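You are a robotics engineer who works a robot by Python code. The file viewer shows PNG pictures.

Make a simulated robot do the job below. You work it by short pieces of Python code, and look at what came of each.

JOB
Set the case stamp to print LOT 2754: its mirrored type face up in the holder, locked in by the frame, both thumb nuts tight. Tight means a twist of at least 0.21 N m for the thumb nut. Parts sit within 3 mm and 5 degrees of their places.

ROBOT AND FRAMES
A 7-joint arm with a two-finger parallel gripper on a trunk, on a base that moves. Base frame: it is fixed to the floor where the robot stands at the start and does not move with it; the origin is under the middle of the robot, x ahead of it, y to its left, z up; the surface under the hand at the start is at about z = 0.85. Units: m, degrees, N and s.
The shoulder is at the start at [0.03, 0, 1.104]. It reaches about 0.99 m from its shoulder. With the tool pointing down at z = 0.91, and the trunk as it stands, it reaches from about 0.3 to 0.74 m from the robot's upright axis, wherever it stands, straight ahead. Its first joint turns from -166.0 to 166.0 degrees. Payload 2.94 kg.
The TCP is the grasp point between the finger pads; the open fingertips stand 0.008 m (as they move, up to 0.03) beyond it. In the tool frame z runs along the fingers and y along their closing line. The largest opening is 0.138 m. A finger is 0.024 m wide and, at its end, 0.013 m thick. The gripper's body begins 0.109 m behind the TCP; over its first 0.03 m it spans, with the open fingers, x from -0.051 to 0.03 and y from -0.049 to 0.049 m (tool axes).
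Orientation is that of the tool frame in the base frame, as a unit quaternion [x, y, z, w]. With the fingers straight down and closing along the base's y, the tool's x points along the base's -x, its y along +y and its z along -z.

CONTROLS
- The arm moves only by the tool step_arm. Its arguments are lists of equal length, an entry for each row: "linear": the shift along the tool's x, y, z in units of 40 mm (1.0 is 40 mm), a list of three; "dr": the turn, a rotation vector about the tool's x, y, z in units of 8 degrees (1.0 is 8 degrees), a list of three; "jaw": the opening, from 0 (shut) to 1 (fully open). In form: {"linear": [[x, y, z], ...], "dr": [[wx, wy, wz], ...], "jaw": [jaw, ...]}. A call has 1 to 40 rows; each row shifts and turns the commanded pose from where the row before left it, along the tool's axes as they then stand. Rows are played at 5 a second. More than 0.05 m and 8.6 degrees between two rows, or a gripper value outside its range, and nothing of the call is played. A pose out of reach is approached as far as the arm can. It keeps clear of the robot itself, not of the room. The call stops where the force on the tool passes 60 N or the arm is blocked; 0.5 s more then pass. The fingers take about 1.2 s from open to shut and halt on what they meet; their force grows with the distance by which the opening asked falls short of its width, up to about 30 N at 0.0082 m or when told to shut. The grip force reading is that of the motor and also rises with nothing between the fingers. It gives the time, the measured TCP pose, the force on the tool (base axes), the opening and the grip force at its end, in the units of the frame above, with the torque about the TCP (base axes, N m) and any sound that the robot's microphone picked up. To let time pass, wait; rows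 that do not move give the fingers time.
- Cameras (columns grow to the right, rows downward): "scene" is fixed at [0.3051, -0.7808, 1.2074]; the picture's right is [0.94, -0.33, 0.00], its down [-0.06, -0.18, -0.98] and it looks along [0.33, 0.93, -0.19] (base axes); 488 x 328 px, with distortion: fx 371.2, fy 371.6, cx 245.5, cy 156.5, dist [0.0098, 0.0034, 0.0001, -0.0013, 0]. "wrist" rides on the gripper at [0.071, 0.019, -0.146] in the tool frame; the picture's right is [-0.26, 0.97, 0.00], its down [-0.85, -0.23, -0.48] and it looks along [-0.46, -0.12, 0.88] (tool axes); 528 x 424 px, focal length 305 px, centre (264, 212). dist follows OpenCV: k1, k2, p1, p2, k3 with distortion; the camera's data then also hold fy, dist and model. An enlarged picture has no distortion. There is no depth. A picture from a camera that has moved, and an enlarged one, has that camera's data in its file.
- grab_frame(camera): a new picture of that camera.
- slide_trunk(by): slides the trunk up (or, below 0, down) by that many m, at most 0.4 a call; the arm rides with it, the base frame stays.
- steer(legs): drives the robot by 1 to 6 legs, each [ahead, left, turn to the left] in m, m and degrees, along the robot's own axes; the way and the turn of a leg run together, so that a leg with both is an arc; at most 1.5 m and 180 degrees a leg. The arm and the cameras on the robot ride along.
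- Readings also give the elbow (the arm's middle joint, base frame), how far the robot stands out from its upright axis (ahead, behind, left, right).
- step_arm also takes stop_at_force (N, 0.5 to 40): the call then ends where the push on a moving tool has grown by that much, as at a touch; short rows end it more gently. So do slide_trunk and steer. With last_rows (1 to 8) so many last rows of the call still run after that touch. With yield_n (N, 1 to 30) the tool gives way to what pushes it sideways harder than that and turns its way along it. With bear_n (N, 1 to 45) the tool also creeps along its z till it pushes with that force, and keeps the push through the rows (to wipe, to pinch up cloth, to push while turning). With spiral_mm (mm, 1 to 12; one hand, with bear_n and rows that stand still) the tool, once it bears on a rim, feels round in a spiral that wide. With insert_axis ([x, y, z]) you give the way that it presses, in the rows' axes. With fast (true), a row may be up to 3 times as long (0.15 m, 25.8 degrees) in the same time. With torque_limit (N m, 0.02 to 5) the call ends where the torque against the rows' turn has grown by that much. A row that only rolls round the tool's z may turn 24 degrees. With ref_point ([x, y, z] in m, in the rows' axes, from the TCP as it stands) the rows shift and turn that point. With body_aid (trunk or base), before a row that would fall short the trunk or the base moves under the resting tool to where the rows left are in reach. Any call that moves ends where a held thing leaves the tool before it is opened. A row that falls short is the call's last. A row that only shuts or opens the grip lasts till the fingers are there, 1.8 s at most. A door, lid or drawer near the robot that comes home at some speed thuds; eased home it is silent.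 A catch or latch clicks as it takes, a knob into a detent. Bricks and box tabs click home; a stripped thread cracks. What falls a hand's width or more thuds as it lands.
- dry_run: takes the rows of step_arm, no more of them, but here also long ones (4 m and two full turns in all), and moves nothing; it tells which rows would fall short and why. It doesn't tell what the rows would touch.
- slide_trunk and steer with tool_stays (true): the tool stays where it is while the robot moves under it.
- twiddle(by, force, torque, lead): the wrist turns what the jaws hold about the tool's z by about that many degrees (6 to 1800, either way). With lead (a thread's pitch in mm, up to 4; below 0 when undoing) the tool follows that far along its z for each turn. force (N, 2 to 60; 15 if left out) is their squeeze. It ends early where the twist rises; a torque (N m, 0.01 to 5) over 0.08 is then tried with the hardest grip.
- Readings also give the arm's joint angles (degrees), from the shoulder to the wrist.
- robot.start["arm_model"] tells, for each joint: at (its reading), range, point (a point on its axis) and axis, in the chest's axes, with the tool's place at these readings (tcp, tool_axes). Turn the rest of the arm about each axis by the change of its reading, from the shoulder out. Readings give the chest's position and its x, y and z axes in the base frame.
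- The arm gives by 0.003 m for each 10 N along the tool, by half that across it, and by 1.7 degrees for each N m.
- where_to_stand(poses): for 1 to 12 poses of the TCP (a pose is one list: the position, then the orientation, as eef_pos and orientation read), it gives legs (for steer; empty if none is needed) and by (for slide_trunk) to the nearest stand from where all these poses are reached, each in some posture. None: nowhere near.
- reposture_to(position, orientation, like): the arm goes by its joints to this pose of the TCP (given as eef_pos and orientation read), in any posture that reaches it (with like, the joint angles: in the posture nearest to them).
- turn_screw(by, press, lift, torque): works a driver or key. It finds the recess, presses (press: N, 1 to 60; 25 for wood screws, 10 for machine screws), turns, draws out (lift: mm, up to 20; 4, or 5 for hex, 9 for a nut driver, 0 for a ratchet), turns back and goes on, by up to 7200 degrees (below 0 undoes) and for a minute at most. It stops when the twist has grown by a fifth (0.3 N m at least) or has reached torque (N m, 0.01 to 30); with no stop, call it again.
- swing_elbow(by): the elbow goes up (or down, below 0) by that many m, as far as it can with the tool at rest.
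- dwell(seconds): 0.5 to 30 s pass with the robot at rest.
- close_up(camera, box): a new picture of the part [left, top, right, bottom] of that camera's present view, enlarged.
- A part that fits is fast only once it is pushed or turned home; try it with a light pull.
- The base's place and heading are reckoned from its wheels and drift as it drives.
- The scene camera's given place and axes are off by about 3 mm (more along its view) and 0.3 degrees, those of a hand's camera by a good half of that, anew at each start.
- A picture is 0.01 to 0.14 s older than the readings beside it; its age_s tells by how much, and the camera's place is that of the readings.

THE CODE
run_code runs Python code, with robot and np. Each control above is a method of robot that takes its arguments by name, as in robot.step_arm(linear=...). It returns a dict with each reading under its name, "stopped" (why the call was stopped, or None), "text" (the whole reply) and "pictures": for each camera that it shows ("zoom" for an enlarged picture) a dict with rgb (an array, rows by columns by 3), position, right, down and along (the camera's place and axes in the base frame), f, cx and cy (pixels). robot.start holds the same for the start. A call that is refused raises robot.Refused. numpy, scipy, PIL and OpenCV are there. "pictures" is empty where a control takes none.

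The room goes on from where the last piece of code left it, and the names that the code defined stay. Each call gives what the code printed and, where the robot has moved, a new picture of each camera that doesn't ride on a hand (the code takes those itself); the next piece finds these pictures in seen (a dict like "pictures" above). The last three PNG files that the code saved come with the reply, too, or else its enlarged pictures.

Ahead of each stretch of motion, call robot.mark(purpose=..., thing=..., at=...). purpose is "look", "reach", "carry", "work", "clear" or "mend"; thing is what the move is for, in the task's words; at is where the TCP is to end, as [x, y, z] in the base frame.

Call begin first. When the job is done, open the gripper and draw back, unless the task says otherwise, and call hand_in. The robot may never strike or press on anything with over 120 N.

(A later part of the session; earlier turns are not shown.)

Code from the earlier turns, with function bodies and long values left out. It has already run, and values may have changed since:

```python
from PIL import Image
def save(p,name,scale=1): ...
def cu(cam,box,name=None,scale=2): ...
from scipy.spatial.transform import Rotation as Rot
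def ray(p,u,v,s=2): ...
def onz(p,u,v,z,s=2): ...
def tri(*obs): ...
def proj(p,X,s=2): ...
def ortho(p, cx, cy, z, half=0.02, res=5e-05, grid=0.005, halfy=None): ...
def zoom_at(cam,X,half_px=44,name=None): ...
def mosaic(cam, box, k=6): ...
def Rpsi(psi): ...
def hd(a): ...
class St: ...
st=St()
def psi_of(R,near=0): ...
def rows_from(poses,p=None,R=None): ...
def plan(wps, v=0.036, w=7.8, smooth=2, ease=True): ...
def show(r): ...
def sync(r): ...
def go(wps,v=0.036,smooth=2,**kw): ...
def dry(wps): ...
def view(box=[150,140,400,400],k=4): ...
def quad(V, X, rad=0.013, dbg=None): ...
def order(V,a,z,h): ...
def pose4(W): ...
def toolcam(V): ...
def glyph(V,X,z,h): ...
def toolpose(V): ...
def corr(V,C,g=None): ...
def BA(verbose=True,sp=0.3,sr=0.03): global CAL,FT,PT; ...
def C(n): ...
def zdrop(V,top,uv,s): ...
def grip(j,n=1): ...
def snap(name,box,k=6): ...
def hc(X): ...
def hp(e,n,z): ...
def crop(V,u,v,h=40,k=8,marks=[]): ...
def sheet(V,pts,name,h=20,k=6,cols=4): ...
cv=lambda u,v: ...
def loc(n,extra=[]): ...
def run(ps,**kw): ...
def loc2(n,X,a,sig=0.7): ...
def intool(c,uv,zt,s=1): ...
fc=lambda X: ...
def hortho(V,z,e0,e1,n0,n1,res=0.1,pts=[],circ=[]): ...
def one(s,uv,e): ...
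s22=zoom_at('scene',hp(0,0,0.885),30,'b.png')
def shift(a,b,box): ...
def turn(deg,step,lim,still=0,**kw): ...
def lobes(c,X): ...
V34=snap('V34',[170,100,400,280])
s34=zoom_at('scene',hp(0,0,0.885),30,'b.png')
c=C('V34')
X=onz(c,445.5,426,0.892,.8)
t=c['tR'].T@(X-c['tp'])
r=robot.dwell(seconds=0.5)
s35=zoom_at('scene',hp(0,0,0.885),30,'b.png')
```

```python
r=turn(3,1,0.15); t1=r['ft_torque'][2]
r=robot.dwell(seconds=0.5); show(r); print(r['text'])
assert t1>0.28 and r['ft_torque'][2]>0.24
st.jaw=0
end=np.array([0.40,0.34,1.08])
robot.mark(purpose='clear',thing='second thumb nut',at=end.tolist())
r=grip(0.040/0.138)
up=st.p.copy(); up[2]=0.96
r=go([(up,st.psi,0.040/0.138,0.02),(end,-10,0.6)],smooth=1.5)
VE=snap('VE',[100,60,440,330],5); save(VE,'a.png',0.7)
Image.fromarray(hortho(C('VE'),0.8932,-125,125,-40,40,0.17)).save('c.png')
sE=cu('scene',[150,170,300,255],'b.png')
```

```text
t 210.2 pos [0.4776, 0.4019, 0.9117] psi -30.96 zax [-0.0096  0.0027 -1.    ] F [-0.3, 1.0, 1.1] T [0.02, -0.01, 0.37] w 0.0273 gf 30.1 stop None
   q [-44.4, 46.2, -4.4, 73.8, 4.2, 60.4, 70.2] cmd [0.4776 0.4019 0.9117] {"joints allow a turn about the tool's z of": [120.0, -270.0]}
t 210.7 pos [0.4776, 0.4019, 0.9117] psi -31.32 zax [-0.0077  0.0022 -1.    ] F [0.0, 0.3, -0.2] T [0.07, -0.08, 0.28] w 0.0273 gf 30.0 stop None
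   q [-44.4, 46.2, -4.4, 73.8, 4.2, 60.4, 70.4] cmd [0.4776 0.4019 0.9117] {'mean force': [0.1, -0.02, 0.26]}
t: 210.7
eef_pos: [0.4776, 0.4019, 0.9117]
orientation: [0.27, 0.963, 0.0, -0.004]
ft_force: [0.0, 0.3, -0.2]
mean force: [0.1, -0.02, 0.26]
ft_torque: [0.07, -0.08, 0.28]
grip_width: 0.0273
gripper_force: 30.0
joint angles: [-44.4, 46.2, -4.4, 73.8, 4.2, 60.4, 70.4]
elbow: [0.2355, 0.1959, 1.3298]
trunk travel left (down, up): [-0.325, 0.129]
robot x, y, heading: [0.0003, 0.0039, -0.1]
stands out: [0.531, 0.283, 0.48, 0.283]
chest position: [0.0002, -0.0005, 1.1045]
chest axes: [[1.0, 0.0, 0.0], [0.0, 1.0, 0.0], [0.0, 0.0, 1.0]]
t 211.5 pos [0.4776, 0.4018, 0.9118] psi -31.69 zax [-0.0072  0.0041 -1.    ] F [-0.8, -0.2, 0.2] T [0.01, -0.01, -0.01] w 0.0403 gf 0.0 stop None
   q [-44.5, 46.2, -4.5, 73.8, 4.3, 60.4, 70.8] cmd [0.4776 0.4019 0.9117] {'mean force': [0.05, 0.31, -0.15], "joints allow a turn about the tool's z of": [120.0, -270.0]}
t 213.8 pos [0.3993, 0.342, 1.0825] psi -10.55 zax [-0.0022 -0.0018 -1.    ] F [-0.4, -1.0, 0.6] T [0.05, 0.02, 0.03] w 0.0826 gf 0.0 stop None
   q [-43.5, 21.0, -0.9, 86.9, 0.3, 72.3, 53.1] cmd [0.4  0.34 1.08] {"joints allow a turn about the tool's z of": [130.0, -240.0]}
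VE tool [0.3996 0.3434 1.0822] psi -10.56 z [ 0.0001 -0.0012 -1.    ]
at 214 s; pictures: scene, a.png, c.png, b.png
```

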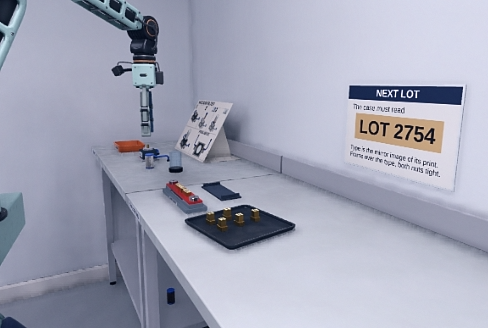

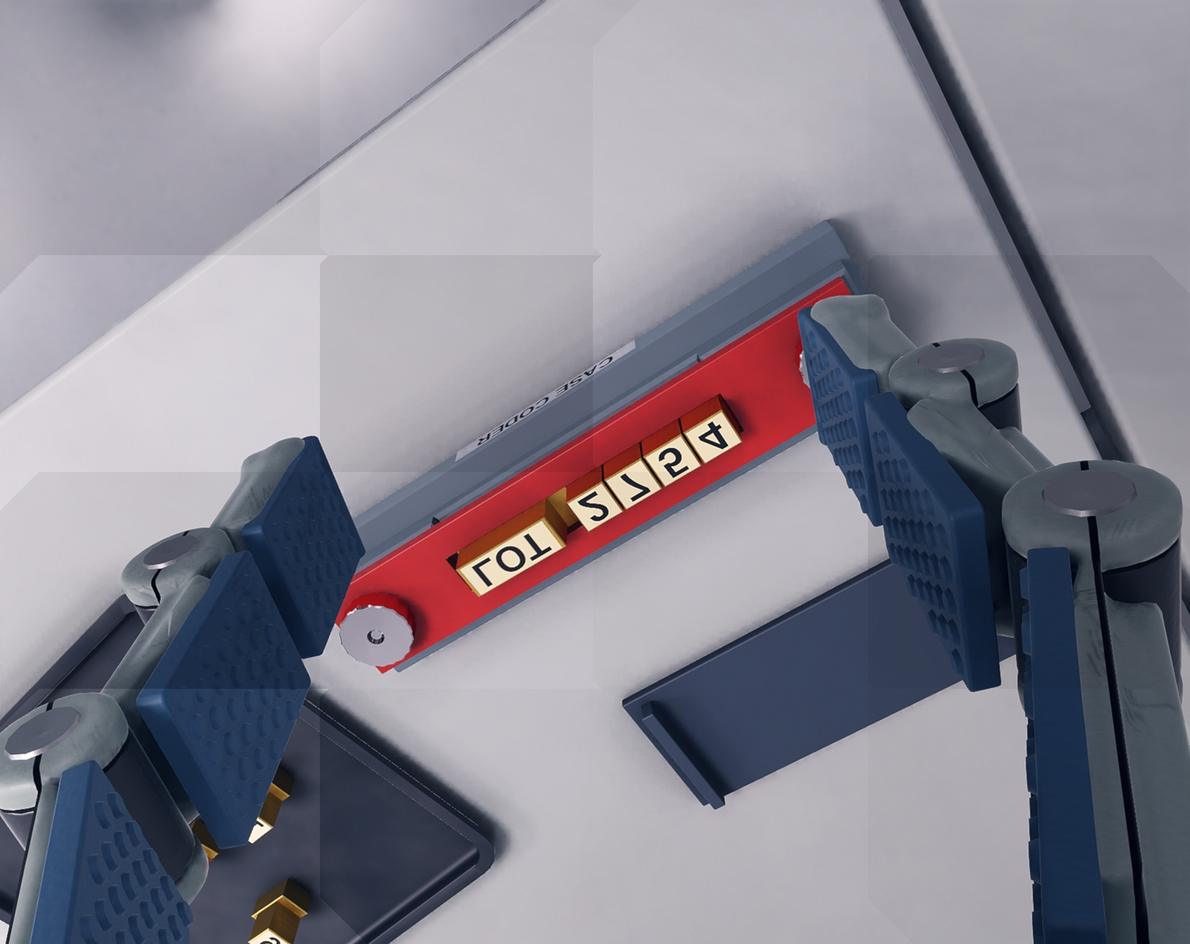

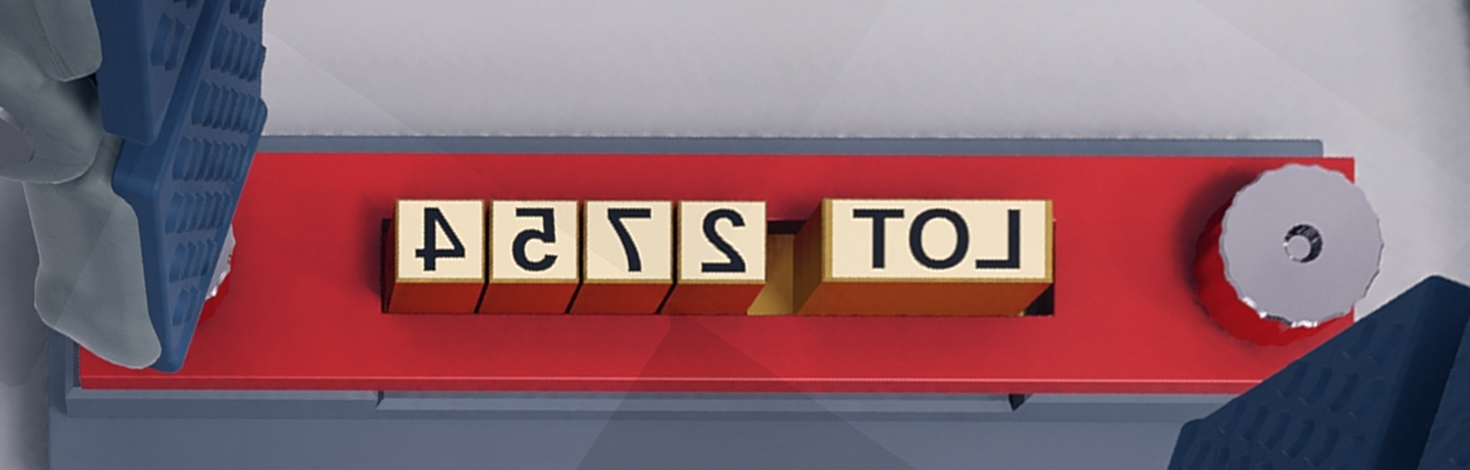

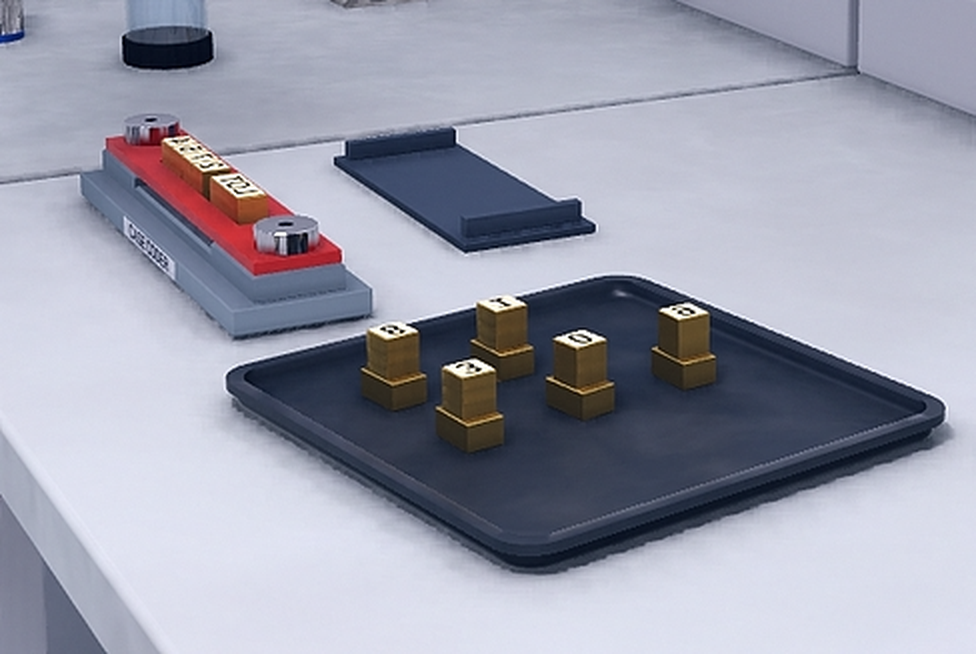

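Request:
hand_in()

```text
Handed in.
```

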